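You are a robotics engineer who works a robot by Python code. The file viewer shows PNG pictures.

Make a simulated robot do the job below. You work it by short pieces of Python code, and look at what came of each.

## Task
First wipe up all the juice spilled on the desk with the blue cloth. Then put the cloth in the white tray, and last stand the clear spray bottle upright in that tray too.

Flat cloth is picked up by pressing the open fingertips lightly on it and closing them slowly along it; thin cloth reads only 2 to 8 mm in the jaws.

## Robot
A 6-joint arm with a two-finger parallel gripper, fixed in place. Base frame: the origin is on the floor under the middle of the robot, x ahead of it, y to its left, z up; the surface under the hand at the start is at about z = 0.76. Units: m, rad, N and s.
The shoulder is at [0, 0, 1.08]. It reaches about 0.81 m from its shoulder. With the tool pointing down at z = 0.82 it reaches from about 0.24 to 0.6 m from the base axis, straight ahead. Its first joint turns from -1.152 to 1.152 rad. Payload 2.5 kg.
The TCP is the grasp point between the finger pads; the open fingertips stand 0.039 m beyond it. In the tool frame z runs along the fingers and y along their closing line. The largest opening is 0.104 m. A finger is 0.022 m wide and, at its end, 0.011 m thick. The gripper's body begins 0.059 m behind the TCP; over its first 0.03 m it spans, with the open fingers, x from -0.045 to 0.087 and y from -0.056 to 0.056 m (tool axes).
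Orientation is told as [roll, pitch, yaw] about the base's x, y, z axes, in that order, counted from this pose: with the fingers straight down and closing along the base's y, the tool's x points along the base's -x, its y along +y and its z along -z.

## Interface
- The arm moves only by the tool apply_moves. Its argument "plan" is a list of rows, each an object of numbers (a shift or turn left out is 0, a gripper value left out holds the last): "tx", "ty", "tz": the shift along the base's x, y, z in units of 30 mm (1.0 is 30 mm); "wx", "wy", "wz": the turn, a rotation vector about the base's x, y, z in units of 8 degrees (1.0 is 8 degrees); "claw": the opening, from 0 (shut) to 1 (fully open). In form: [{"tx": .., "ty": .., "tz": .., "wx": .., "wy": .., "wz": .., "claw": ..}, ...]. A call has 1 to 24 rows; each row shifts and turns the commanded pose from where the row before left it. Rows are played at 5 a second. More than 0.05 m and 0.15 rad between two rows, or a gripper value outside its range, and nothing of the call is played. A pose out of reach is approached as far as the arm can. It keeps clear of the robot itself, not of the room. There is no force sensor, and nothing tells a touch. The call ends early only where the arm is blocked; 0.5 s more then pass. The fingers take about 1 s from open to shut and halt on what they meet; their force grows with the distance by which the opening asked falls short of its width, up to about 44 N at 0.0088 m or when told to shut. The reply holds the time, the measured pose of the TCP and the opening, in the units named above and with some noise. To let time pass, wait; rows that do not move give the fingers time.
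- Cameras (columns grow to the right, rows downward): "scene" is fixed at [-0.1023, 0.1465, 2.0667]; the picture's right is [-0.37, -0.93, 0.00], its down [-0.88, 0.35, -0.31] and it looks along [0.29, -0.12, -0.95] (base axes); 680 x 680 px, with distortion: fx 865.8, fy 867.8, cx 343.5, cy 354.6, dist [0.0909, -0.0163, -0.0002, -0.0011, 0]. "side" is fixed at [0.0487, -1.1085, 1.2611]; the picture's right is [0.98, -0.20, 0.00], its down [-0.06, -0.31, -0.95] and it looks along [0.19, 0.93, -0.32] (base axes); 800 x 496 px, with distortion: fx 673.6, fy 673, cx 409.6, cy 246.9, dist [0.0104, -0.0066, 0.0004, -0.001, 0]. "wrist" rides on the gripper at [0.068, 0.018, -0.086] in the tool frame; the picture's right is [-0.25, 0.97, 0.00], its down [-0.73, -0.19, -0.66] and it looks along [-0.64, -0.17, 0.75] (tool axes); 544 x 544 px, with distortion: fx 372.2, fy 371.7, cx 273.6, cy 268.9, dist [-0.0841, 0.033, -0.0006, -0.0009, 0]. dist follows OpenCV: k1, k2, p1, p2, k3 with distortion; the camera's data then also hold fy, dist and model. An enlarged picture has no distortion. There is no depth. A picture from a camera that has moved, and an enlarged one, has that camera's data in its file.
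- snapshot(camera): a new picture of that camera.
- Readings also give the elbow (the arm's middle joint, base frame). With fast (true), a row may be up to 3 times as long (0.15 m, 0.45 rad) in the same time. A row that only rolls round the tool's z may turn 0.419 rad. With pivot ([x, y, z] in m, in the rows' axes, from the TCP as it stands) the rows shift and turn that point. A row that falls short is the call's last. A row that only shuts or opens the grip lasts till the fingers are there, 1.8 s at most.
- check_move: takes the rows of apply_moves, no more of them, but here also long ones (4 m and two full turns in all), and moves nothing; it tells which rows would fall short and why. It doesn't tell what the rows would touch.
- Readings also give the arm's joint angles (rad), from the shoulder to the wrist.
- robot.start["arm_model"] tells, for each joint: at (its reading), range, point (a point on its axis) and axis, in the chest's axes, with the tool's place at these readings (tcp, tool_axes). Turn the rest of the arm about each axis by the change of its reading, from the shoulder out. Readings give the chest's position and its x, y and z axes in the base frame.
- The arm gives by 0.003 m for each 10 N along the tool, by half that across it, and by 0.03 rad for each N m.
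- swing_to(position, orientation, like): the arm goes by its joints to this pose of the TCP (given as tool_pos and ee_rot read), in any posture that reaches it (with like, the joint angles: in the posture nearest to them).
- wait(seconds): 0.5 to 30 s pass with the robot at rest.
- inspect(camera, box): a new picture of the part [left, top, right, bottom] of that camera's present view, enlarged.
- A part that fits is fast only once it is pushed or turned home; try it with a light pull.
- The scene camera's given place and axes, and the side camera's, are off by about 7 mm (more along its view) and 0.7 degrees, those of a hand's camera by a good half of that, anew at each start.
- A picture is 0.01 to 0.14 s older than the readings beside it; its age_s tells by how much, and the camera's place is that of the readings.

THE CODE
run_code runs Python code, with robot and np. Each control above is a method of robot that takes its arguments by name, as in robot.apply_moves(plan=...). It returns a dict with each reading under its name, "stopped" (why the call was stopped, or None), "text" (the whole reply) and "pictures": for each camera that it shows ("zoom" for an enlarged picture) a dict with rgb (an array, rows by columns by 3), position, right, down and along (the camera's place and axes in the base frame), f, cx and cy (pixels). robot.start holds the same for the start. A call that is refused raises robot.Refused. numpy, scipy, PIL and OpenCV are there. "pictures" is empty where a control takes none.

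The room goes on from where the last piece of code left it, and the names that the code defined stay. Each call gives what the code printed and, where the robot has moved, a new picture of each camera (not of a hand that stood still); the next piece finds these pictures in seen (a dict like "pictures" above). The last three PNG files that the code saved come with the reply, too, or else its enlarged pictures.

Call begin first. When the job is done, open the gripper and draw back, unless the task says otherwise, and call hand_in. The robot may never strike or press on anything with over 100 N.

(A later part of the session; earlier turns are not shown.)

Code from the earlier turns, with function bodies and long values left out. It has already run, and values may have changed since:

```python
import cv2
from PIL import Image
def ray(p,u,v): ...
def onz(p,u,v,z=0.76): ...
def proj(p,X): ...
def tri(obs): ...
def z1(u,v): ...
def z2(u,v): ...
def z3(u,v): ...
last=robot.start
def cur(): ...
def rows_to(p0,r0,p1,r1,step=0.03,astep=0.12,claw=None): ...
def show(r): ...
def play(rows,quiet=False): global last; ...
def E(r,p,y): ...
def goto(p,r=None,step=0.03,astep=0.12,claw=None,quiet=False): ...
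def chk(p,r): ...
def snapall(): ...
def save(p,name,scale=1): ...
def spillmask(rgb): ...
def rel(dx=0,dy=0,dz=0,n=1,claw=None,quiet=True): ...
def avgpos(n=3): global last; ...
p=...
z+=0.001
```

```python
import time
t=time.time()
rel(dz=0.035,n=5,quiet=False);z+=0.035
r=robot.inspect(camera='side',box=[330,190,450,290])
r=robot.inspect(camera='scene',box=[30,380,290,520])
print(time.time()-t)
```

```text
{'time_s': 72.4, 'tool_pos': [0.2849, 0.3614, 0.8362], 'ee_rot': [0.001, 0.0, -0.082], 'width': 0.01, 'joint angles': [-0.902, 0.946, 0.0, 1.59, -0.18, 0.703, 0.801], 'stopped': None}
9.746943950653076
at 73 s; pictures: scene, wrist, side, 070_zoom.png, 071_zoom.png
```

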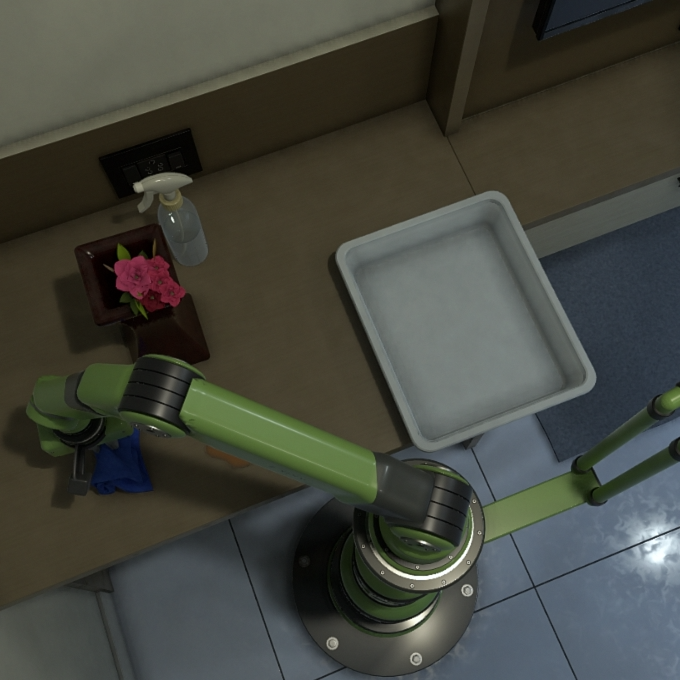

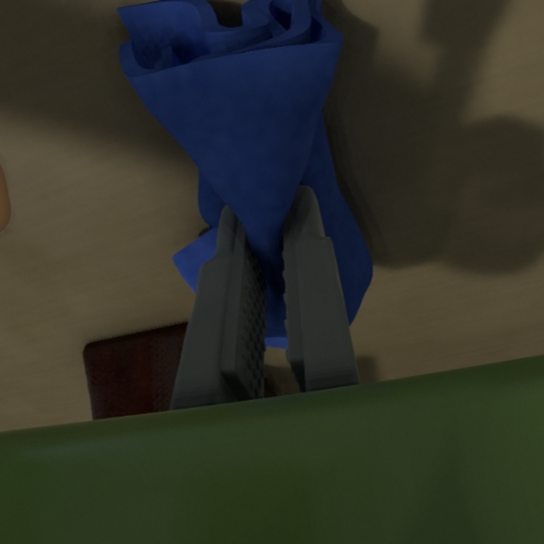

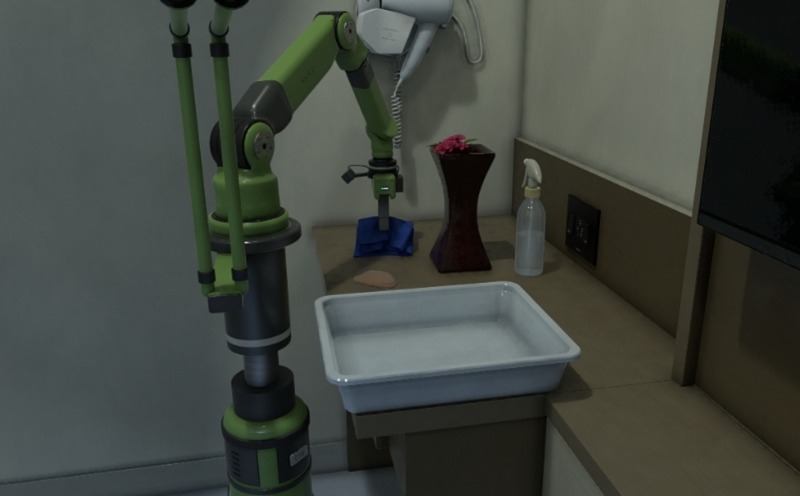

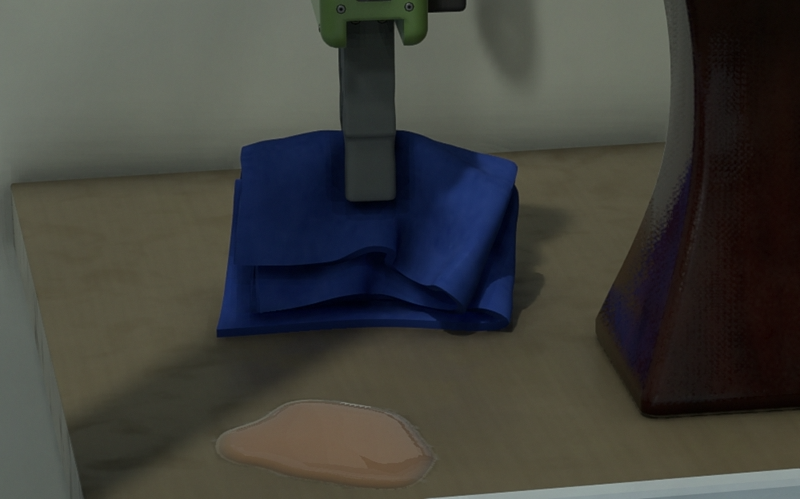

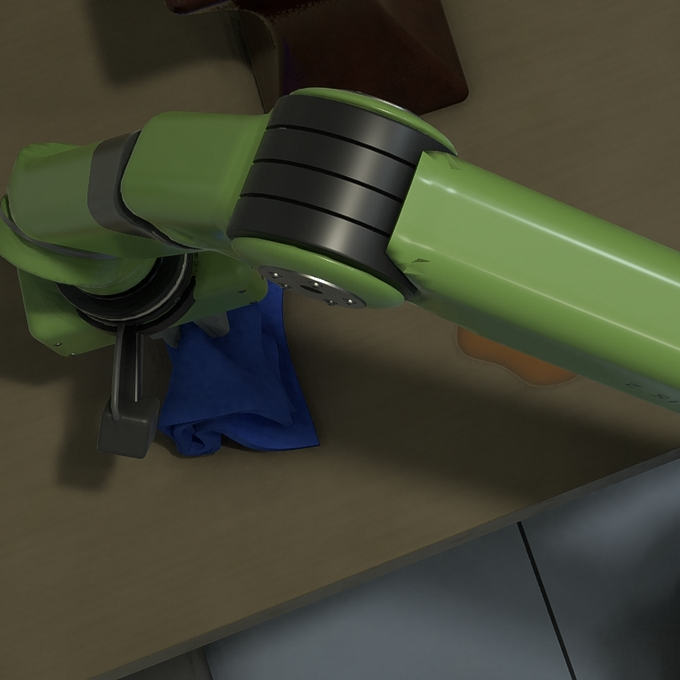

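```python
rel(dz=0.03,n=4,quiet=False);z+=0.03
r=robot.inspect(camera='side',box=[325,180,455,295])
r=robot.inspect(camera='scene',box=[30,380,290,520])
```

```text
{'time_s': 73.8, 'tool_pos': [0.2855, 0.3616, 0.8666], 'ee_rot': [0.003, -0.002, -0.082], 'width': 0.01, 'joint angles': [-0.902, 0.878, 0.0, 1.595, -0.199, 0.775, 0.78], 'stopped': None}
at 74 s; pictures: scene, wrist, side, 074_zoom.png, 075_zoom.png
```

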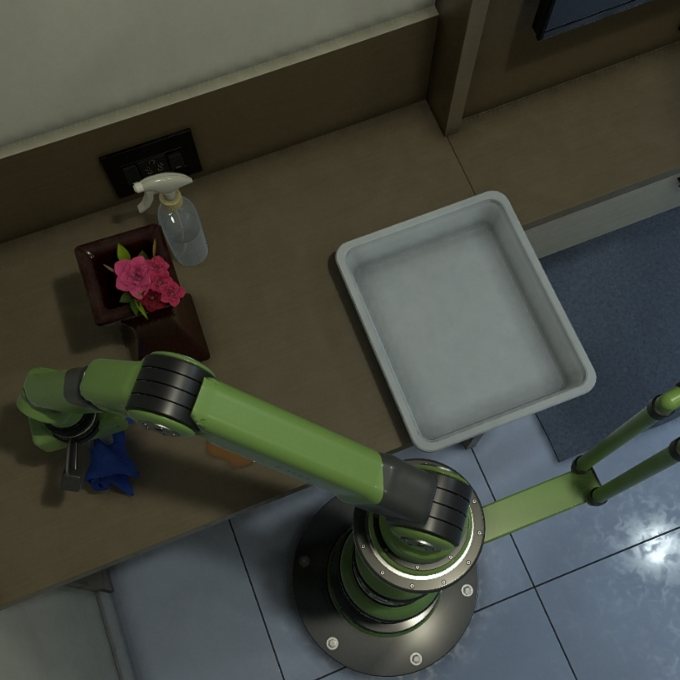

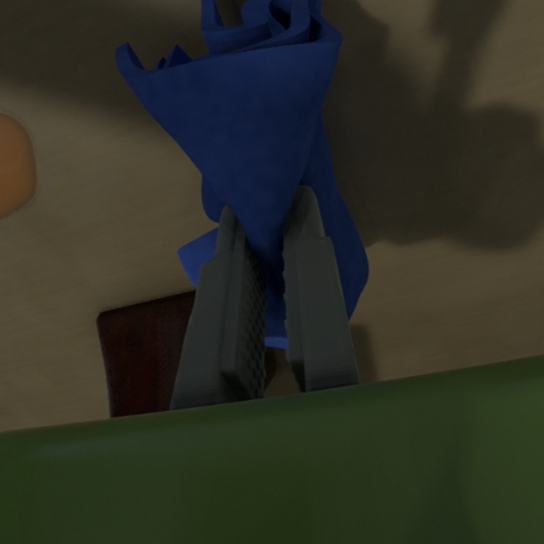

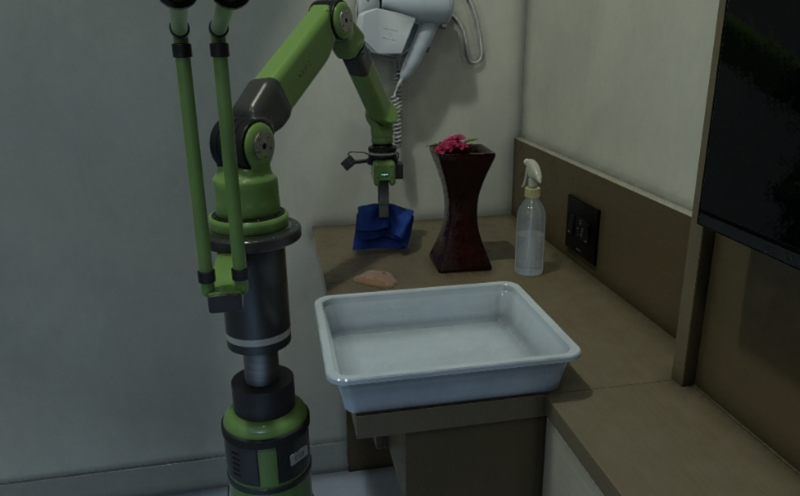

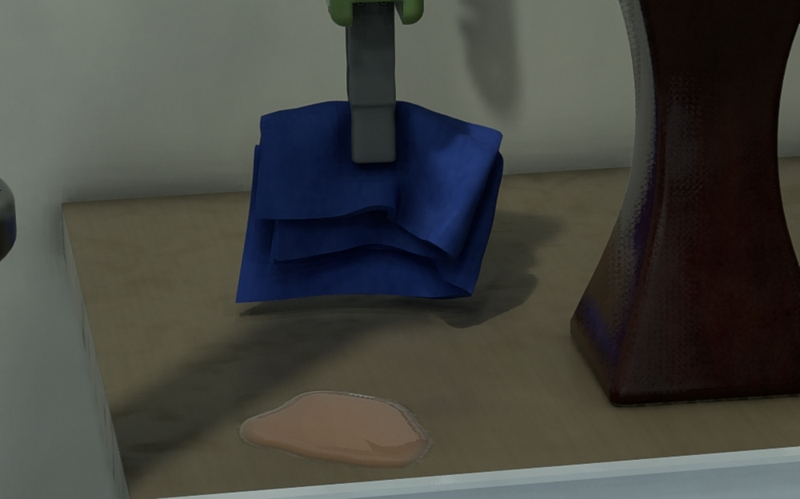

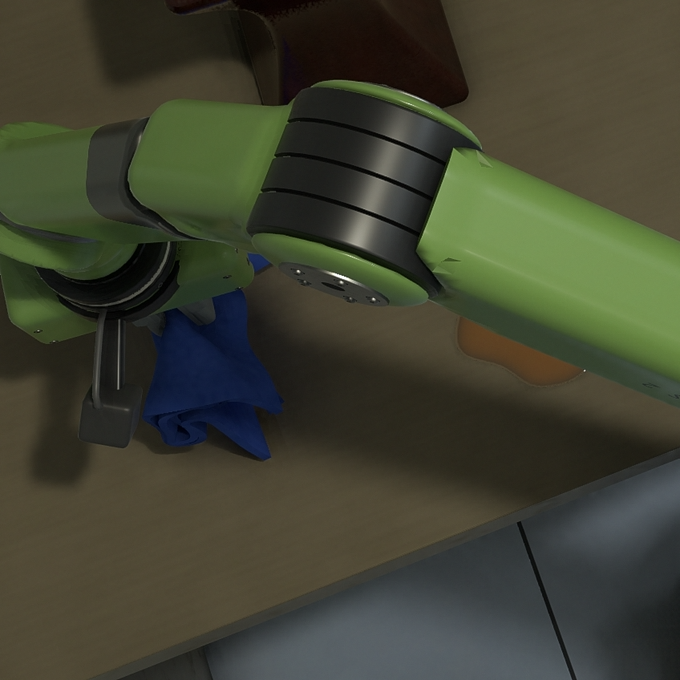

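```python
cmd=np.array([0.285,0.3614,z]); cmdR=E(0,0,-4.7)
def cgo(p,r=None,step=0.02,astep=0.1,claw=None,quiet=False):
    global cmd,cmdR
    if r is None: r=cmdR
    rows=rows_to(cmd,cmdR,p,r,step,astep,claw)
    cmd=np.array(p,float);cmdR=r
    play(rows,True)
    if not quiet: print('t',last['time_s'],'cmd',cmd,'dev',np.array(last['tool_pos'])-cmd,'rot',last['ee_rot'],'w',last['width'],last['stopped'])
cgo([0.24,0.335,0.872],E(0,0,0),step=0.012)
cgo([0.24,0.275,0.822],step=0.01)
r=robot.inspect(camera='side',box=[325,190,455,300])
```

```text
t 75.4 cmd [0.24  0.335 0.872] dev [-0.0005 -0.0003  0.0012] rot [0.003, -0.003, -0.001] w 0.01 None
t 77.5 cmd [0.24  0.275 0.822] dev [-0.0006  0.0006 -0.0006] rot [0.003, -0.001, -0.002] w 0.01 None
at 78 s; pictures: scene, wrist, side, 079_zoom.png
```

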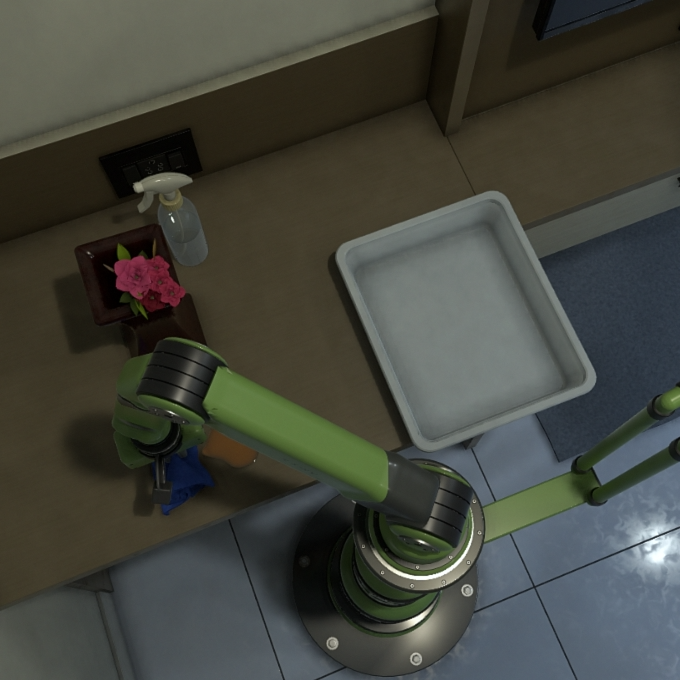

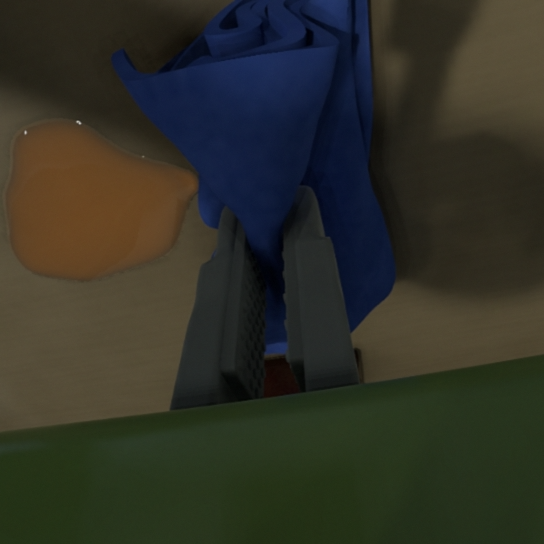

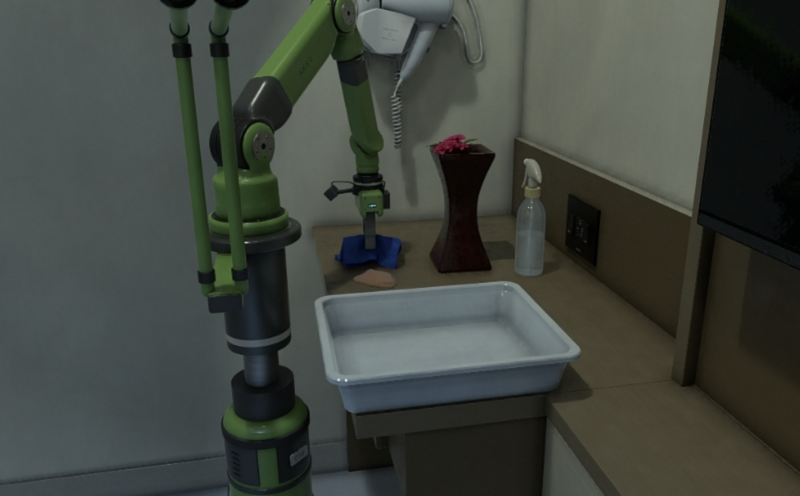

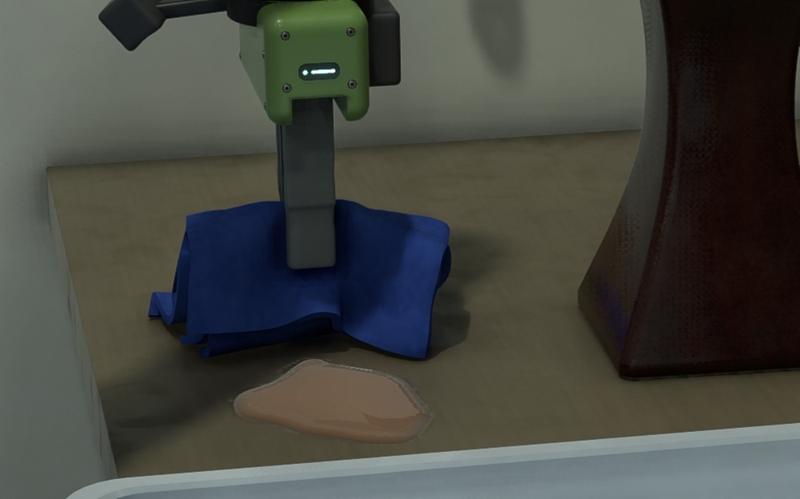

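```python
for zz in [0.818,0.814,0.811,0.808,0.805]:
    cgo([0.24,cmd[1]-0.003,zz])
    if last['tool_pos'][2]-zz>0.0018: break
r=robot.inspect(camera='side',box=[325,190,455,300])
```

```text
t 78.2 cmd [0.24  0.272 0.818] dev [-0.0001 -0.0015  0.    ] rot [0.003, -0.001, -0.002] w 0.01 None
t 78.8 cmd [0.24  0.269 0.814] dev [ 0.0006 -0.001  -0.0003] rot [0.003, -0.001, -0.001] w 0.01 None
t 79.4 cmd [0.24  0.266 0.811] dev [ 0.001  -0.0004 -0.0002] rot [0.003, -0.001, -0.001] w 0.01 None
t 79.9 cmd [0.24  0.263 0.808] dev [ 0.0004 -0.0009  0.0006] rot [0.003, -0.001, -0.001] w 0.0095 None
t 80.5 cmd [0.24  0.26  0.805] dev [0.0006 0.0003 0.    ] rot [0.003, -0.001, -0.002] w 0.0095 None
at 81 s; pictures: scene, wrist, side, 086_zoom.png
```

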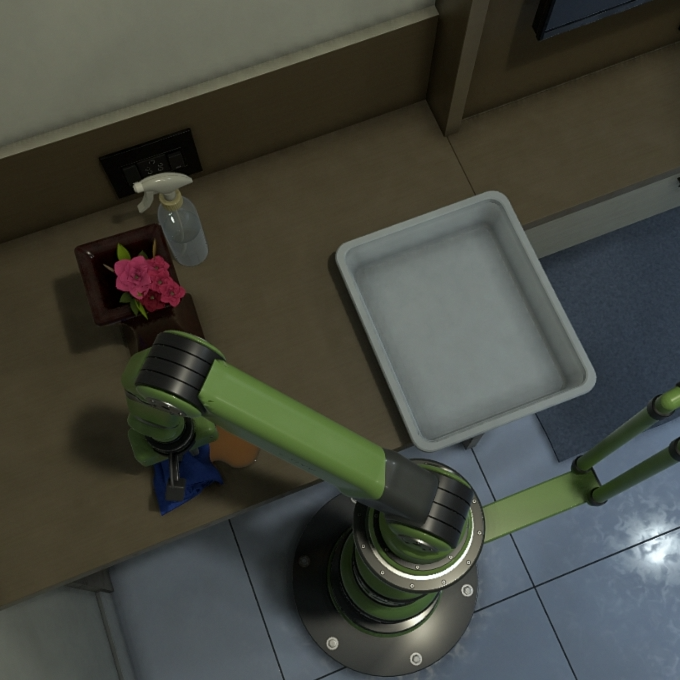

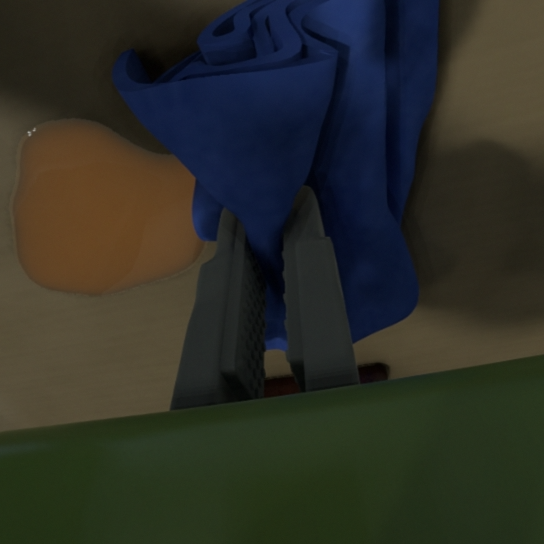

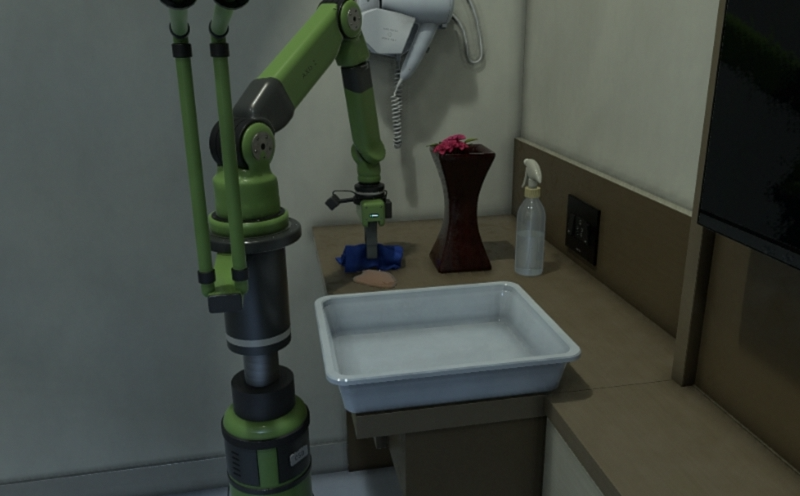

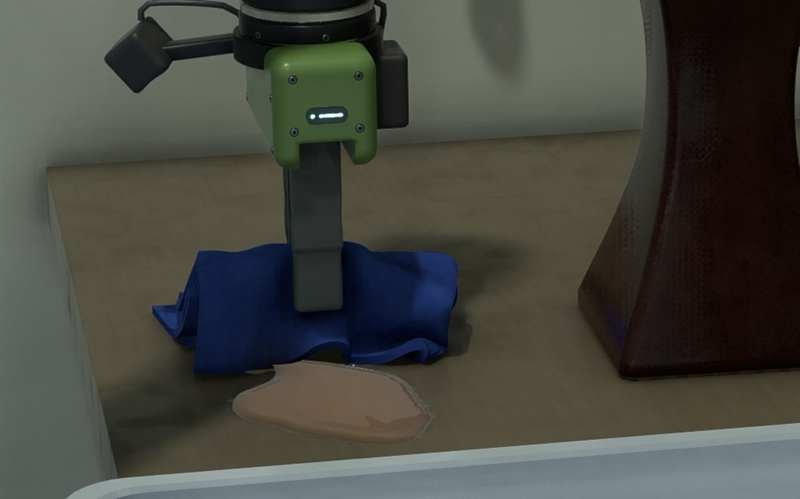

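```python
cgo([0.24,0.255,0.8035])
cgo([0.24,0.185,0.8035],step=0.003)
r=robot.inspect(camera='side',box=[325,190,455,300])
```

```text
t 81.1 cmd [0.24   0.255  0.8035] dev [ 0.0005  0.0003 -0.0005] rot [0.004, -0.003, -0.001] w 0.0095 None
t 86.1 cmd [0.24   0.185  0.8035] dev [-0.0004  0.0004 -0.0001] rot [0.003, -0.003, -0.001] w 0.0095 None
at 86 s; pictures: scene, wrist, side, 090_zoom.png
```

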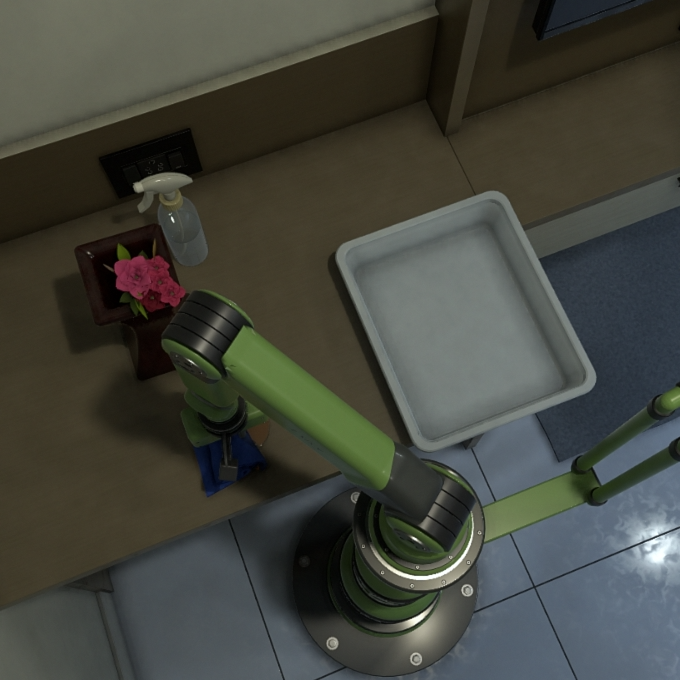

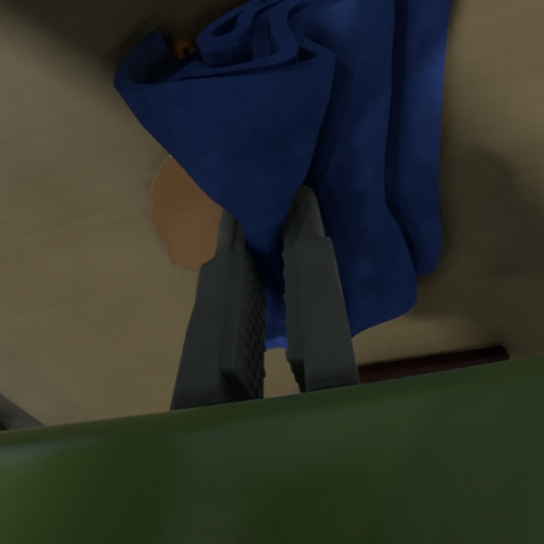

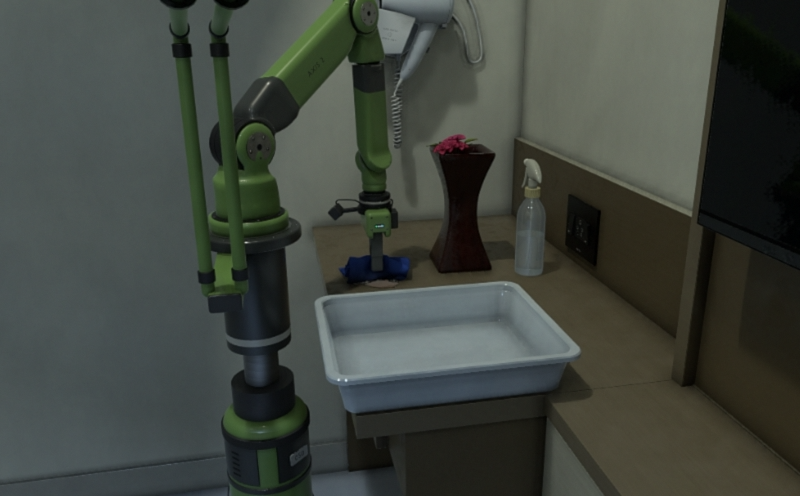

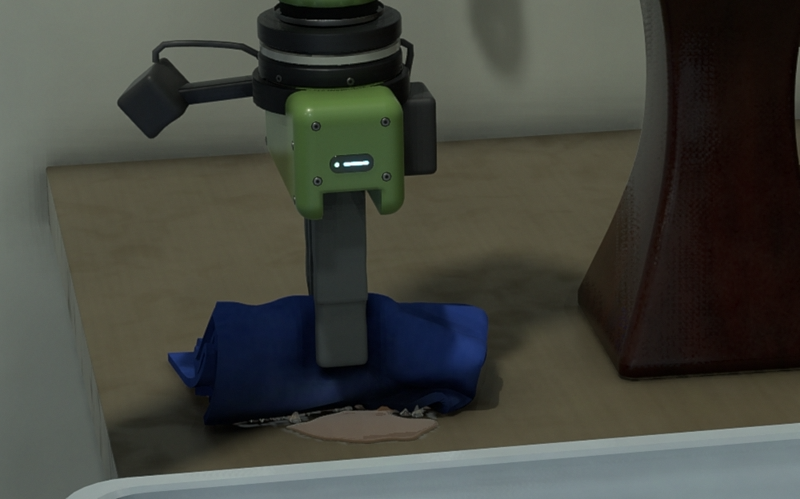

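```python
cgo([0.24,0.18,0.8015])
cgo([0.243,0.11,0.8015],step=0.003)
cgo([0.25,0.075,0.8015],step=0.004)
r=robot.inspect(camera='scene',box=[170,350,350,530])
```

```text
t 86.7 cmd [0.24   0.18   0.8015] dev [-0.0012  0.0005  0.0001] rot [0.003, -0.003, -0.001] w 0.0095 None
t 91.8 cmd [0.243  0.11   0.8015] dev [-0.0013  0.0012 -0.0006] rot [0.001, -0.001, 0.001] w 0.0095 None
t 94.0 cmd [0.25   0.075  0.8015] dev [-0.0011  0.0011  0.0013] rot [0.001, -0.002, 0.0] w 0.0095 None
at 94 s; pictures: scene, wrist, side, 095_zoom.png
```

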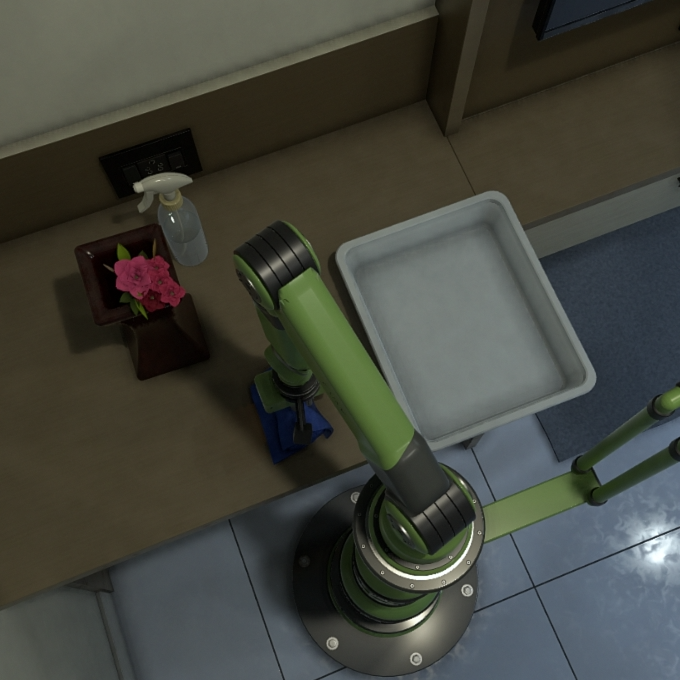

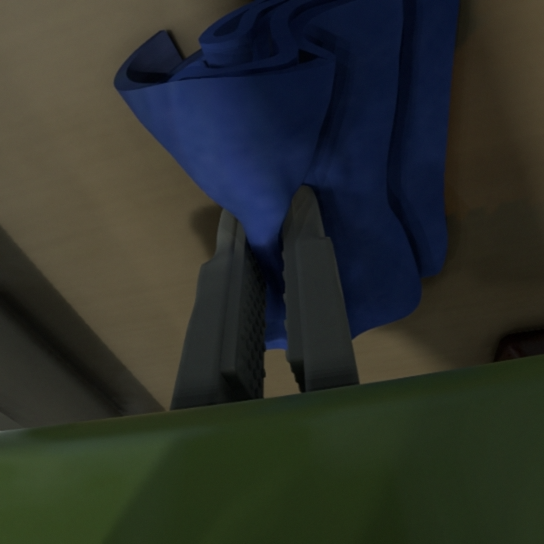

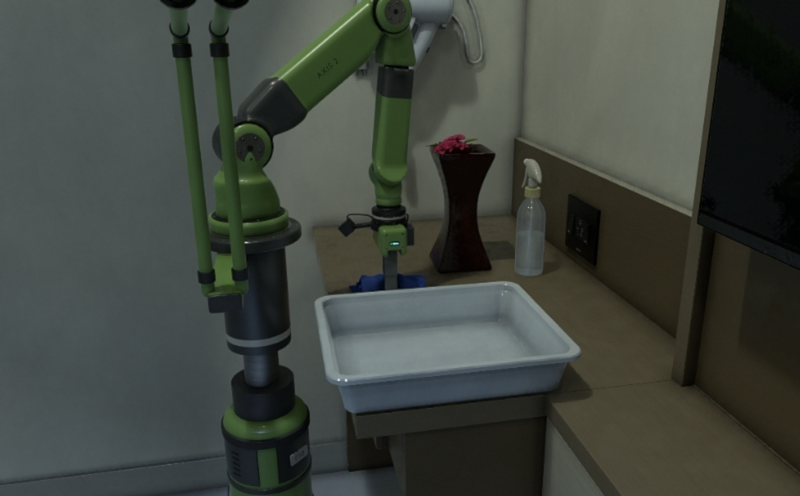

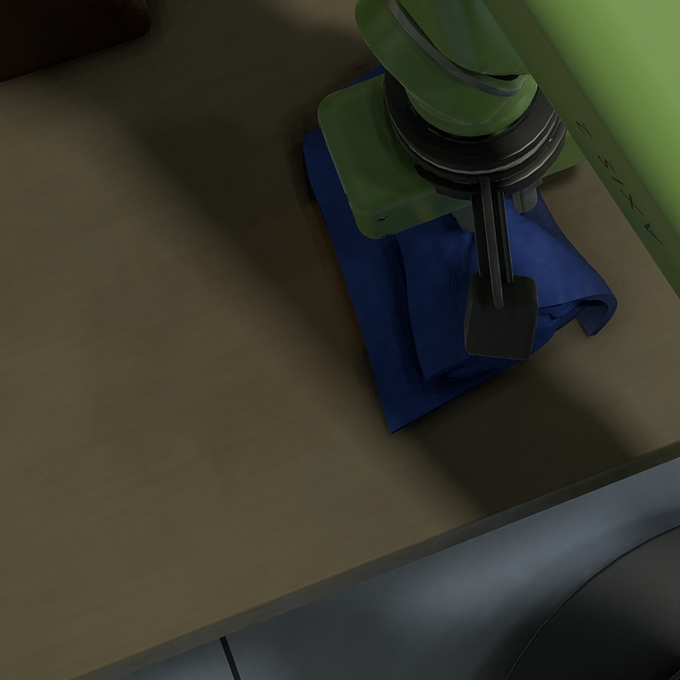

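```python
def topview(p,x0=0.10,x1=0.40,y0=-0.02,y1=0.42,z=0.758,res=0.0006):
    xs=np.arange(x1,x0,-res);ys=np.arange(y1,y0,-res)
    X,Y=np.meshgrid(xs,ys,indexing='ij')
    uv=proj(p,np.stack([X.ravel(),Y.ravel(),np.full(X.size,z)],1)).reshape(*X.shape,2).astype(np.float32)
    return cv2.remap(p['rgb'],uv[...,0],uv[...,1],cv2.INTER_LINEAR)
def filmmap(p,name,**kw):
    t=topview(p,**kw); f=cv2.GaussianBlur(t.astype(np.float32),(0,0),2.5)+1
    q=(f[...,0]-f[...,1])/(f[...,0]+f[...,1])
    med=np.median(q[(f[...,0]>f[...,2]+5)&(f[...,0]>f[...,1])])
    c=cv2.applyColorMap(np.clip((q-med)*2000+100,0,255).astype(np.uint8),cv2.COLORMAP_TURBO)[...,::-1]
    out=np.vstack([np.clip(t.astype(float)*1.8,0,255).astype(np.uint8),c]).copy()
    x1=kw.get('x1',0.40);y1=kw.get('y1',0.42);res=kw.get('res',0.0006)
    for y in np.arange(0,0.45,0.05):
        cv2.putText(out,'%.2f'%y,(int((y1-y)/res)-15,12),0,0.4,(255,255,255),1)
    for x in np.arange(0.15,0.4,0.05):
        cv2.putText(out,'%.2f'%x,(0,int((x1-x)/res)+4),0,0.4,(255,255,255),1)
    Image.fromarray(out).save(name)
r=robot.inspect(camera='scene',box=[130,320,380,570])
filmmap(r['pictures']['zoom'],'film.png')
```

```text
at 94 s; pictures: film.png
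```

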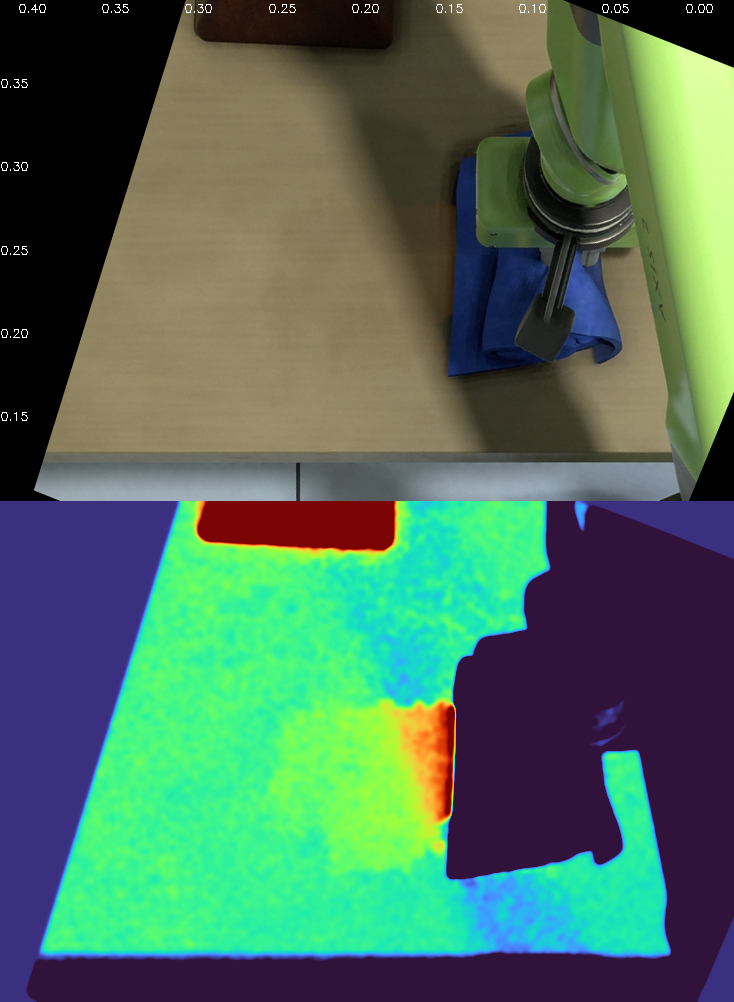

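```python
cgo([0.255,0.05,0.8015],step=0.004)
cgo([0.26,0.03,0.875],step=0.012)
r=robot.inspect(camera='scene',box=[150,320,400,570])
filmmap(r['pictures']['zoom'],'film.png')
```

```text
t 95.8 cmd [0.255  0.05   0.8015] dev [0.001  0.0016 0.0001] rot [0.001, 0.0, 0.0] w 0.0095 None
t 97.7 cmd [0.26  0.03  0.875] dev [-0.0011 -0.0007 -0.0002] rot [-0.001, 0.0, -0.001] w 0.0095 None
at 98 s; pictures: scene, wrist, side, film.png
```

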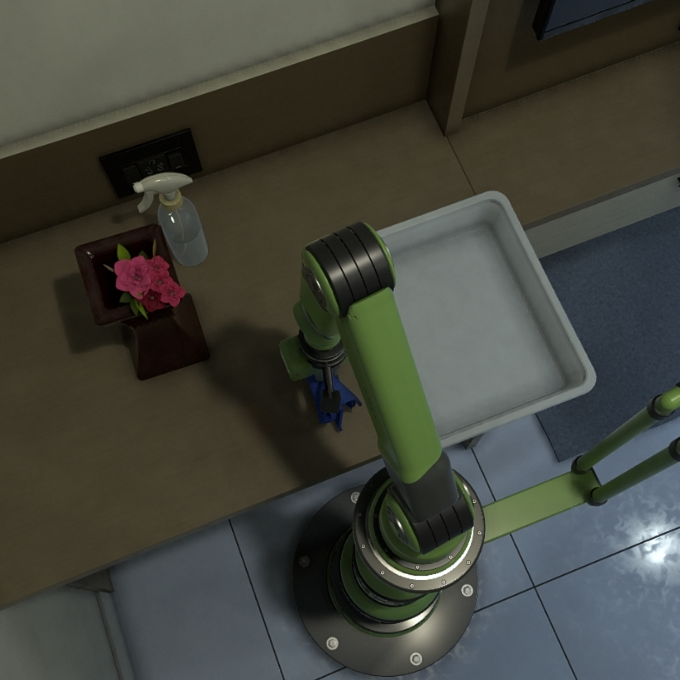

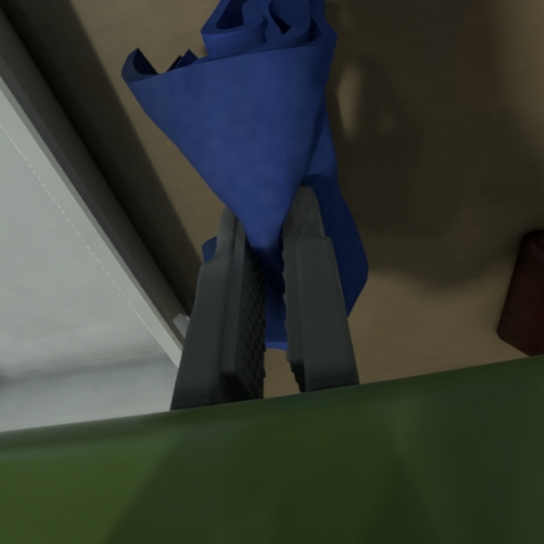

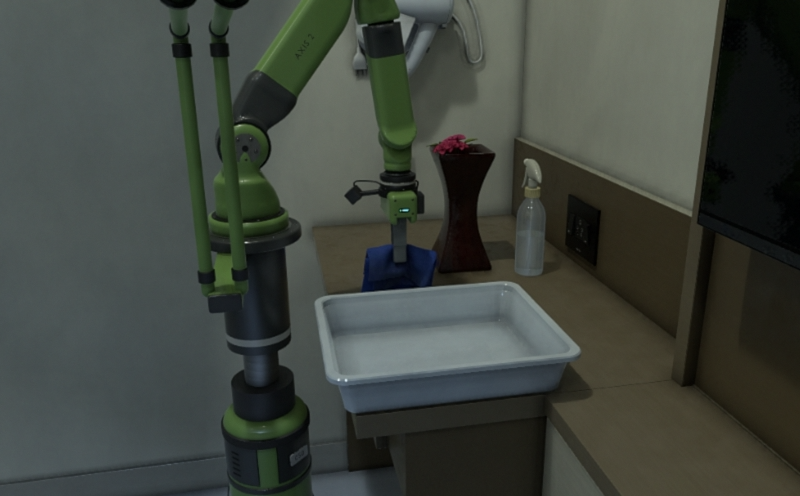

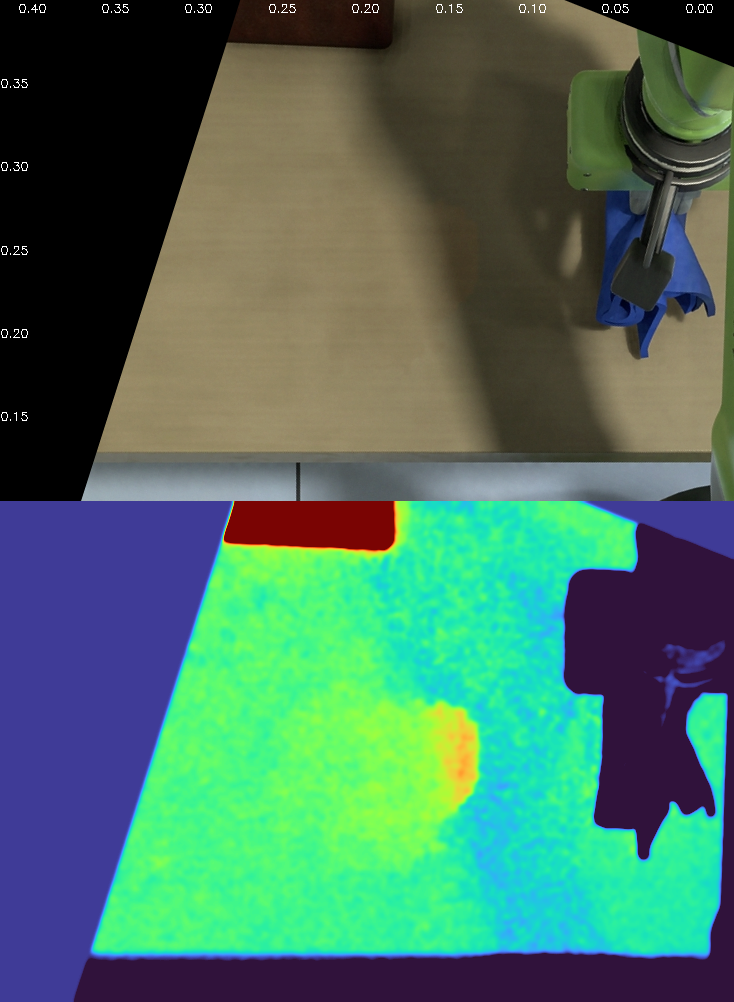

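```python
cgo([0.245,0.085,0.815],step=0.01)
cgo([0.24,0.10,0.803],step=0.005)
for zz in [0.801,0.7995]:
    cgo([0.238,cmd[1]+0.005,zz])
    if last['tool_pos'][2]-zz>0.0018: break
cgo([0.23,0.18,cmd[2]],step=0.004)
r=robot.inspect(camera='side',box=[325,190,455,300])
```

```text
t 100.6 cmd [0.245 0.085 0.815] dev [-0.0014  0.0003 -0.0001] rot [0.0, 0.0, 0.0] w 0.0095 None
t 101.7 cmd [0.24  0.1   0.803] dev [-0.0017  0.0003  0.0004] rot [0.0, -0.002, 0.002] w 0.0095 None
t 102.4 cmd [0.238 0.105 0.801] dev [-0.0016  0.0005  0.0026] rot [0.0, -0.002, 0.002] w 0.0095 None
t 106.5 cmd [0.23  0.18  0.801] dev [-0.0009 -0.002   0.0014] rot [0.001, 0.0, 0.002] w 0.0095 None
at 107 s; pictures: scene, wrist, side, 106_zoom.png
```

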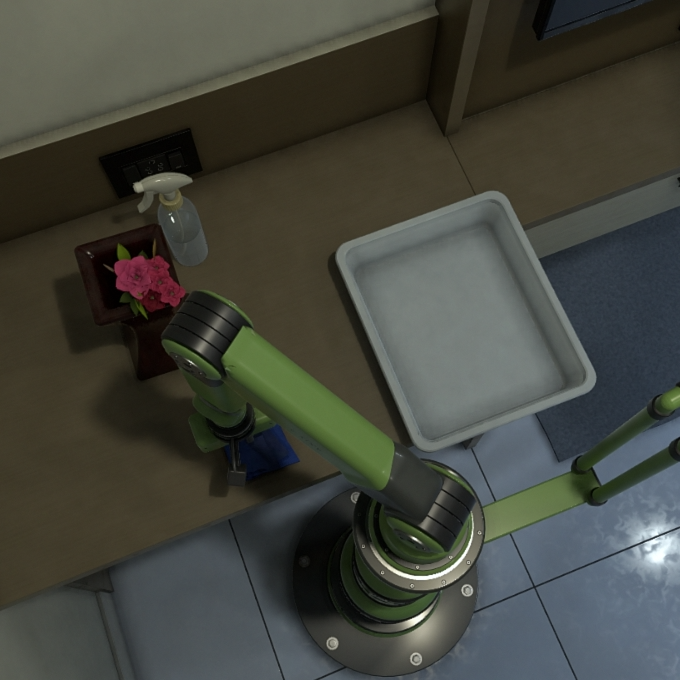

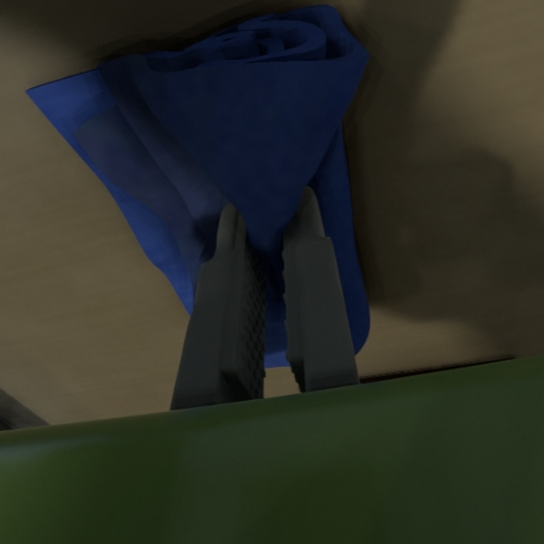

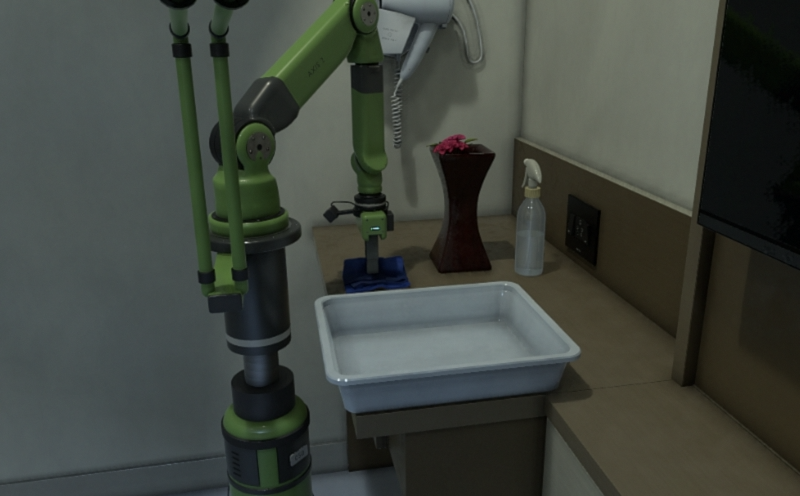

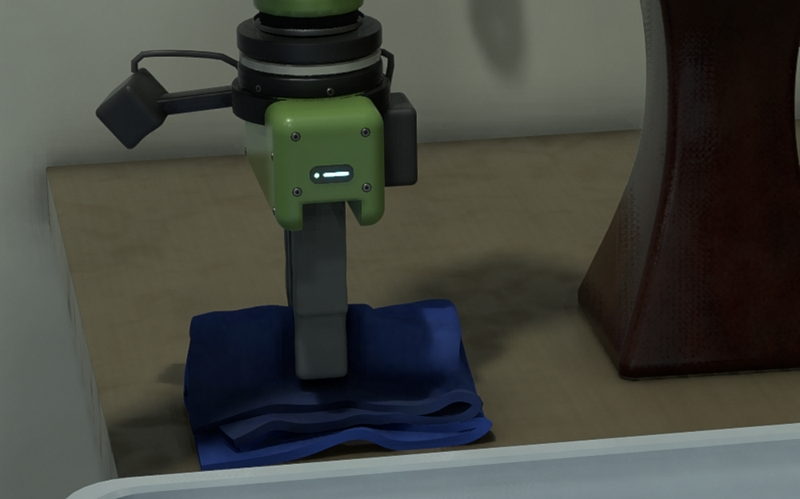

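```python
cgo([0.228,0.26,0.801],step=0.004)
cgo([0.228,0.33,0.801],step=0.007)
cgo([0.228,0.35,0.89],step=0.012)
r=robot.inspect(camera='side',box=[325,190,455,300])
r=robot.inspect(camera='wrist',box=[0,0,272,272])
```

```text
t 111.1 cmd [0.228 0.26  0.801] dev [-0.0011 -0.002   0.0018] rot [-0.002, 0.002, 0.0] w 0.0095 None
t 113.5 cmd [0.228 0.33  0.801] dev [-0.0001 -0.0023  0.0018] rot [-0.002, 0.002, 0.0] w 0.0095 None
t 115.5 cmd [0.228 0.35  0.89 ] dev [-0.0018 -0.0012 -0.0003] rot [0.001, 0.002, -0.002] w 0.0095 None
at 116 s; pictures: scene, wrist, side, 111_zoom.png, 112_zoom.png
```

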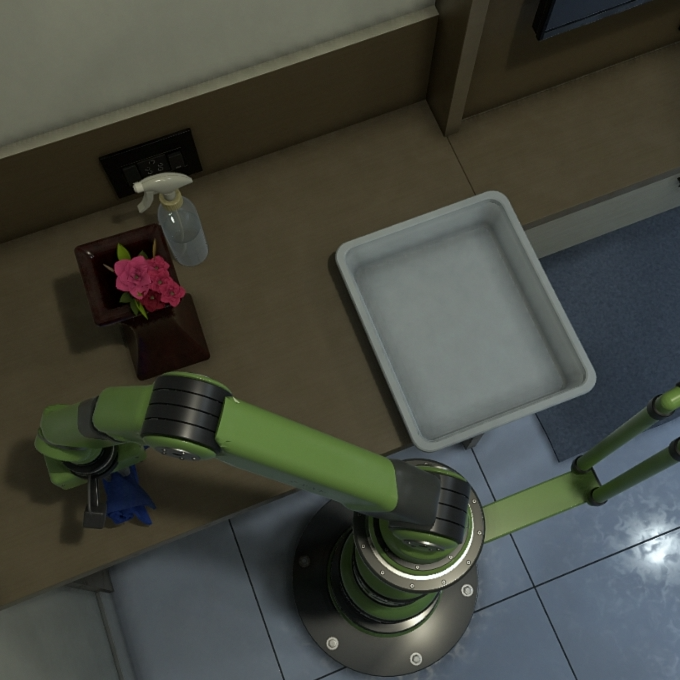

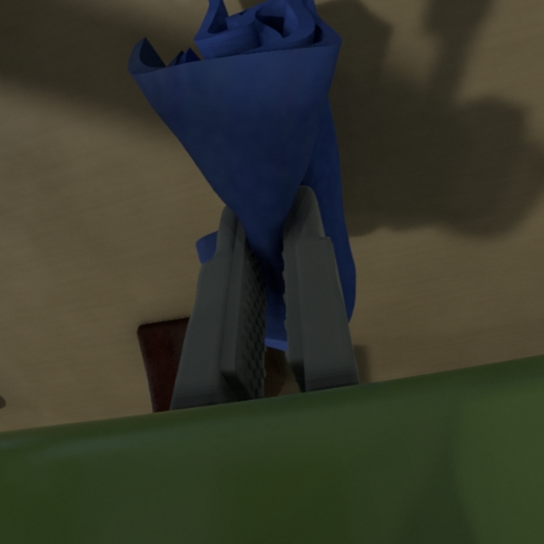

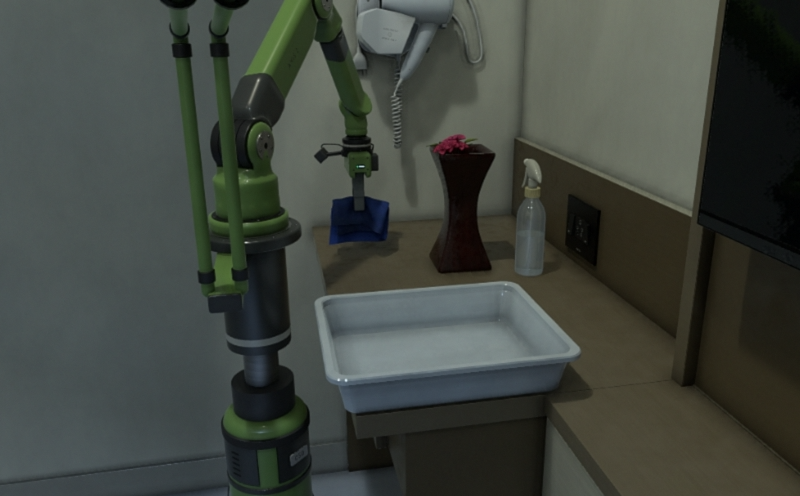

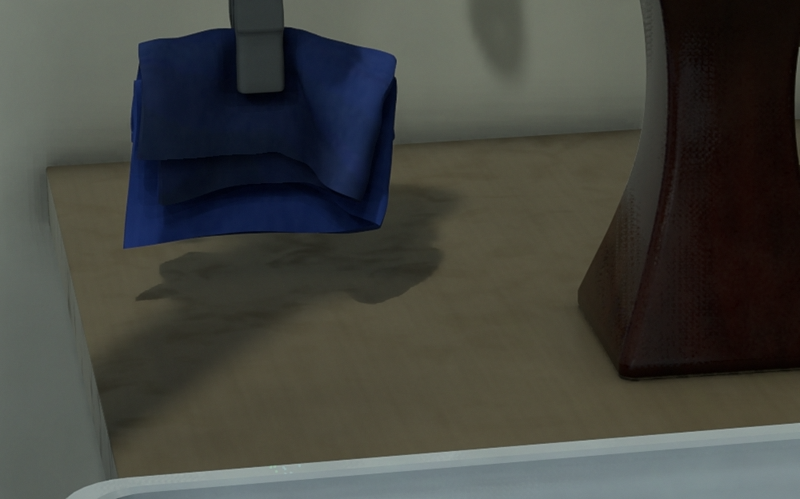

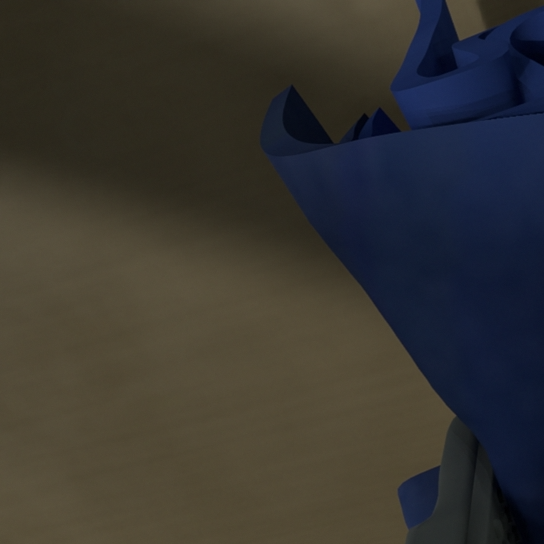

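```python
cgo([0.24,0.28,0.96],step=0.025)
cgo([0.27,0.05,0.97],step=0.025)
cgo([0.27,-0.17,0.97],step=0.025)
r=robot.inspect(camera='scene',box=[60,290,420,650])
filmmap(r['pictures']['zoom'],'film.png')
d=snapall()
```

```text
t 117.2 cmd [0.24 0.28 0.96] dev [-0.0007 -0.0003 -0.0003] rot [0.002, 0.002, -0.003] w 0.0095 None
t 120.0 cmd [0.27 0.05 0.97] dev [-0.0005 -0.0012  0.0004] rot [0.002, 0.002, -0.001] w 0.0095 None
t 122.3 cmd [ 0.27 -0.17  0.97] dev [-0.0011 -0.0009  0.0004] rot [0.004, 0.002, -0.003] w 0.0095 None
at 124 s; pictures: scene, wrist, side, film.png
```

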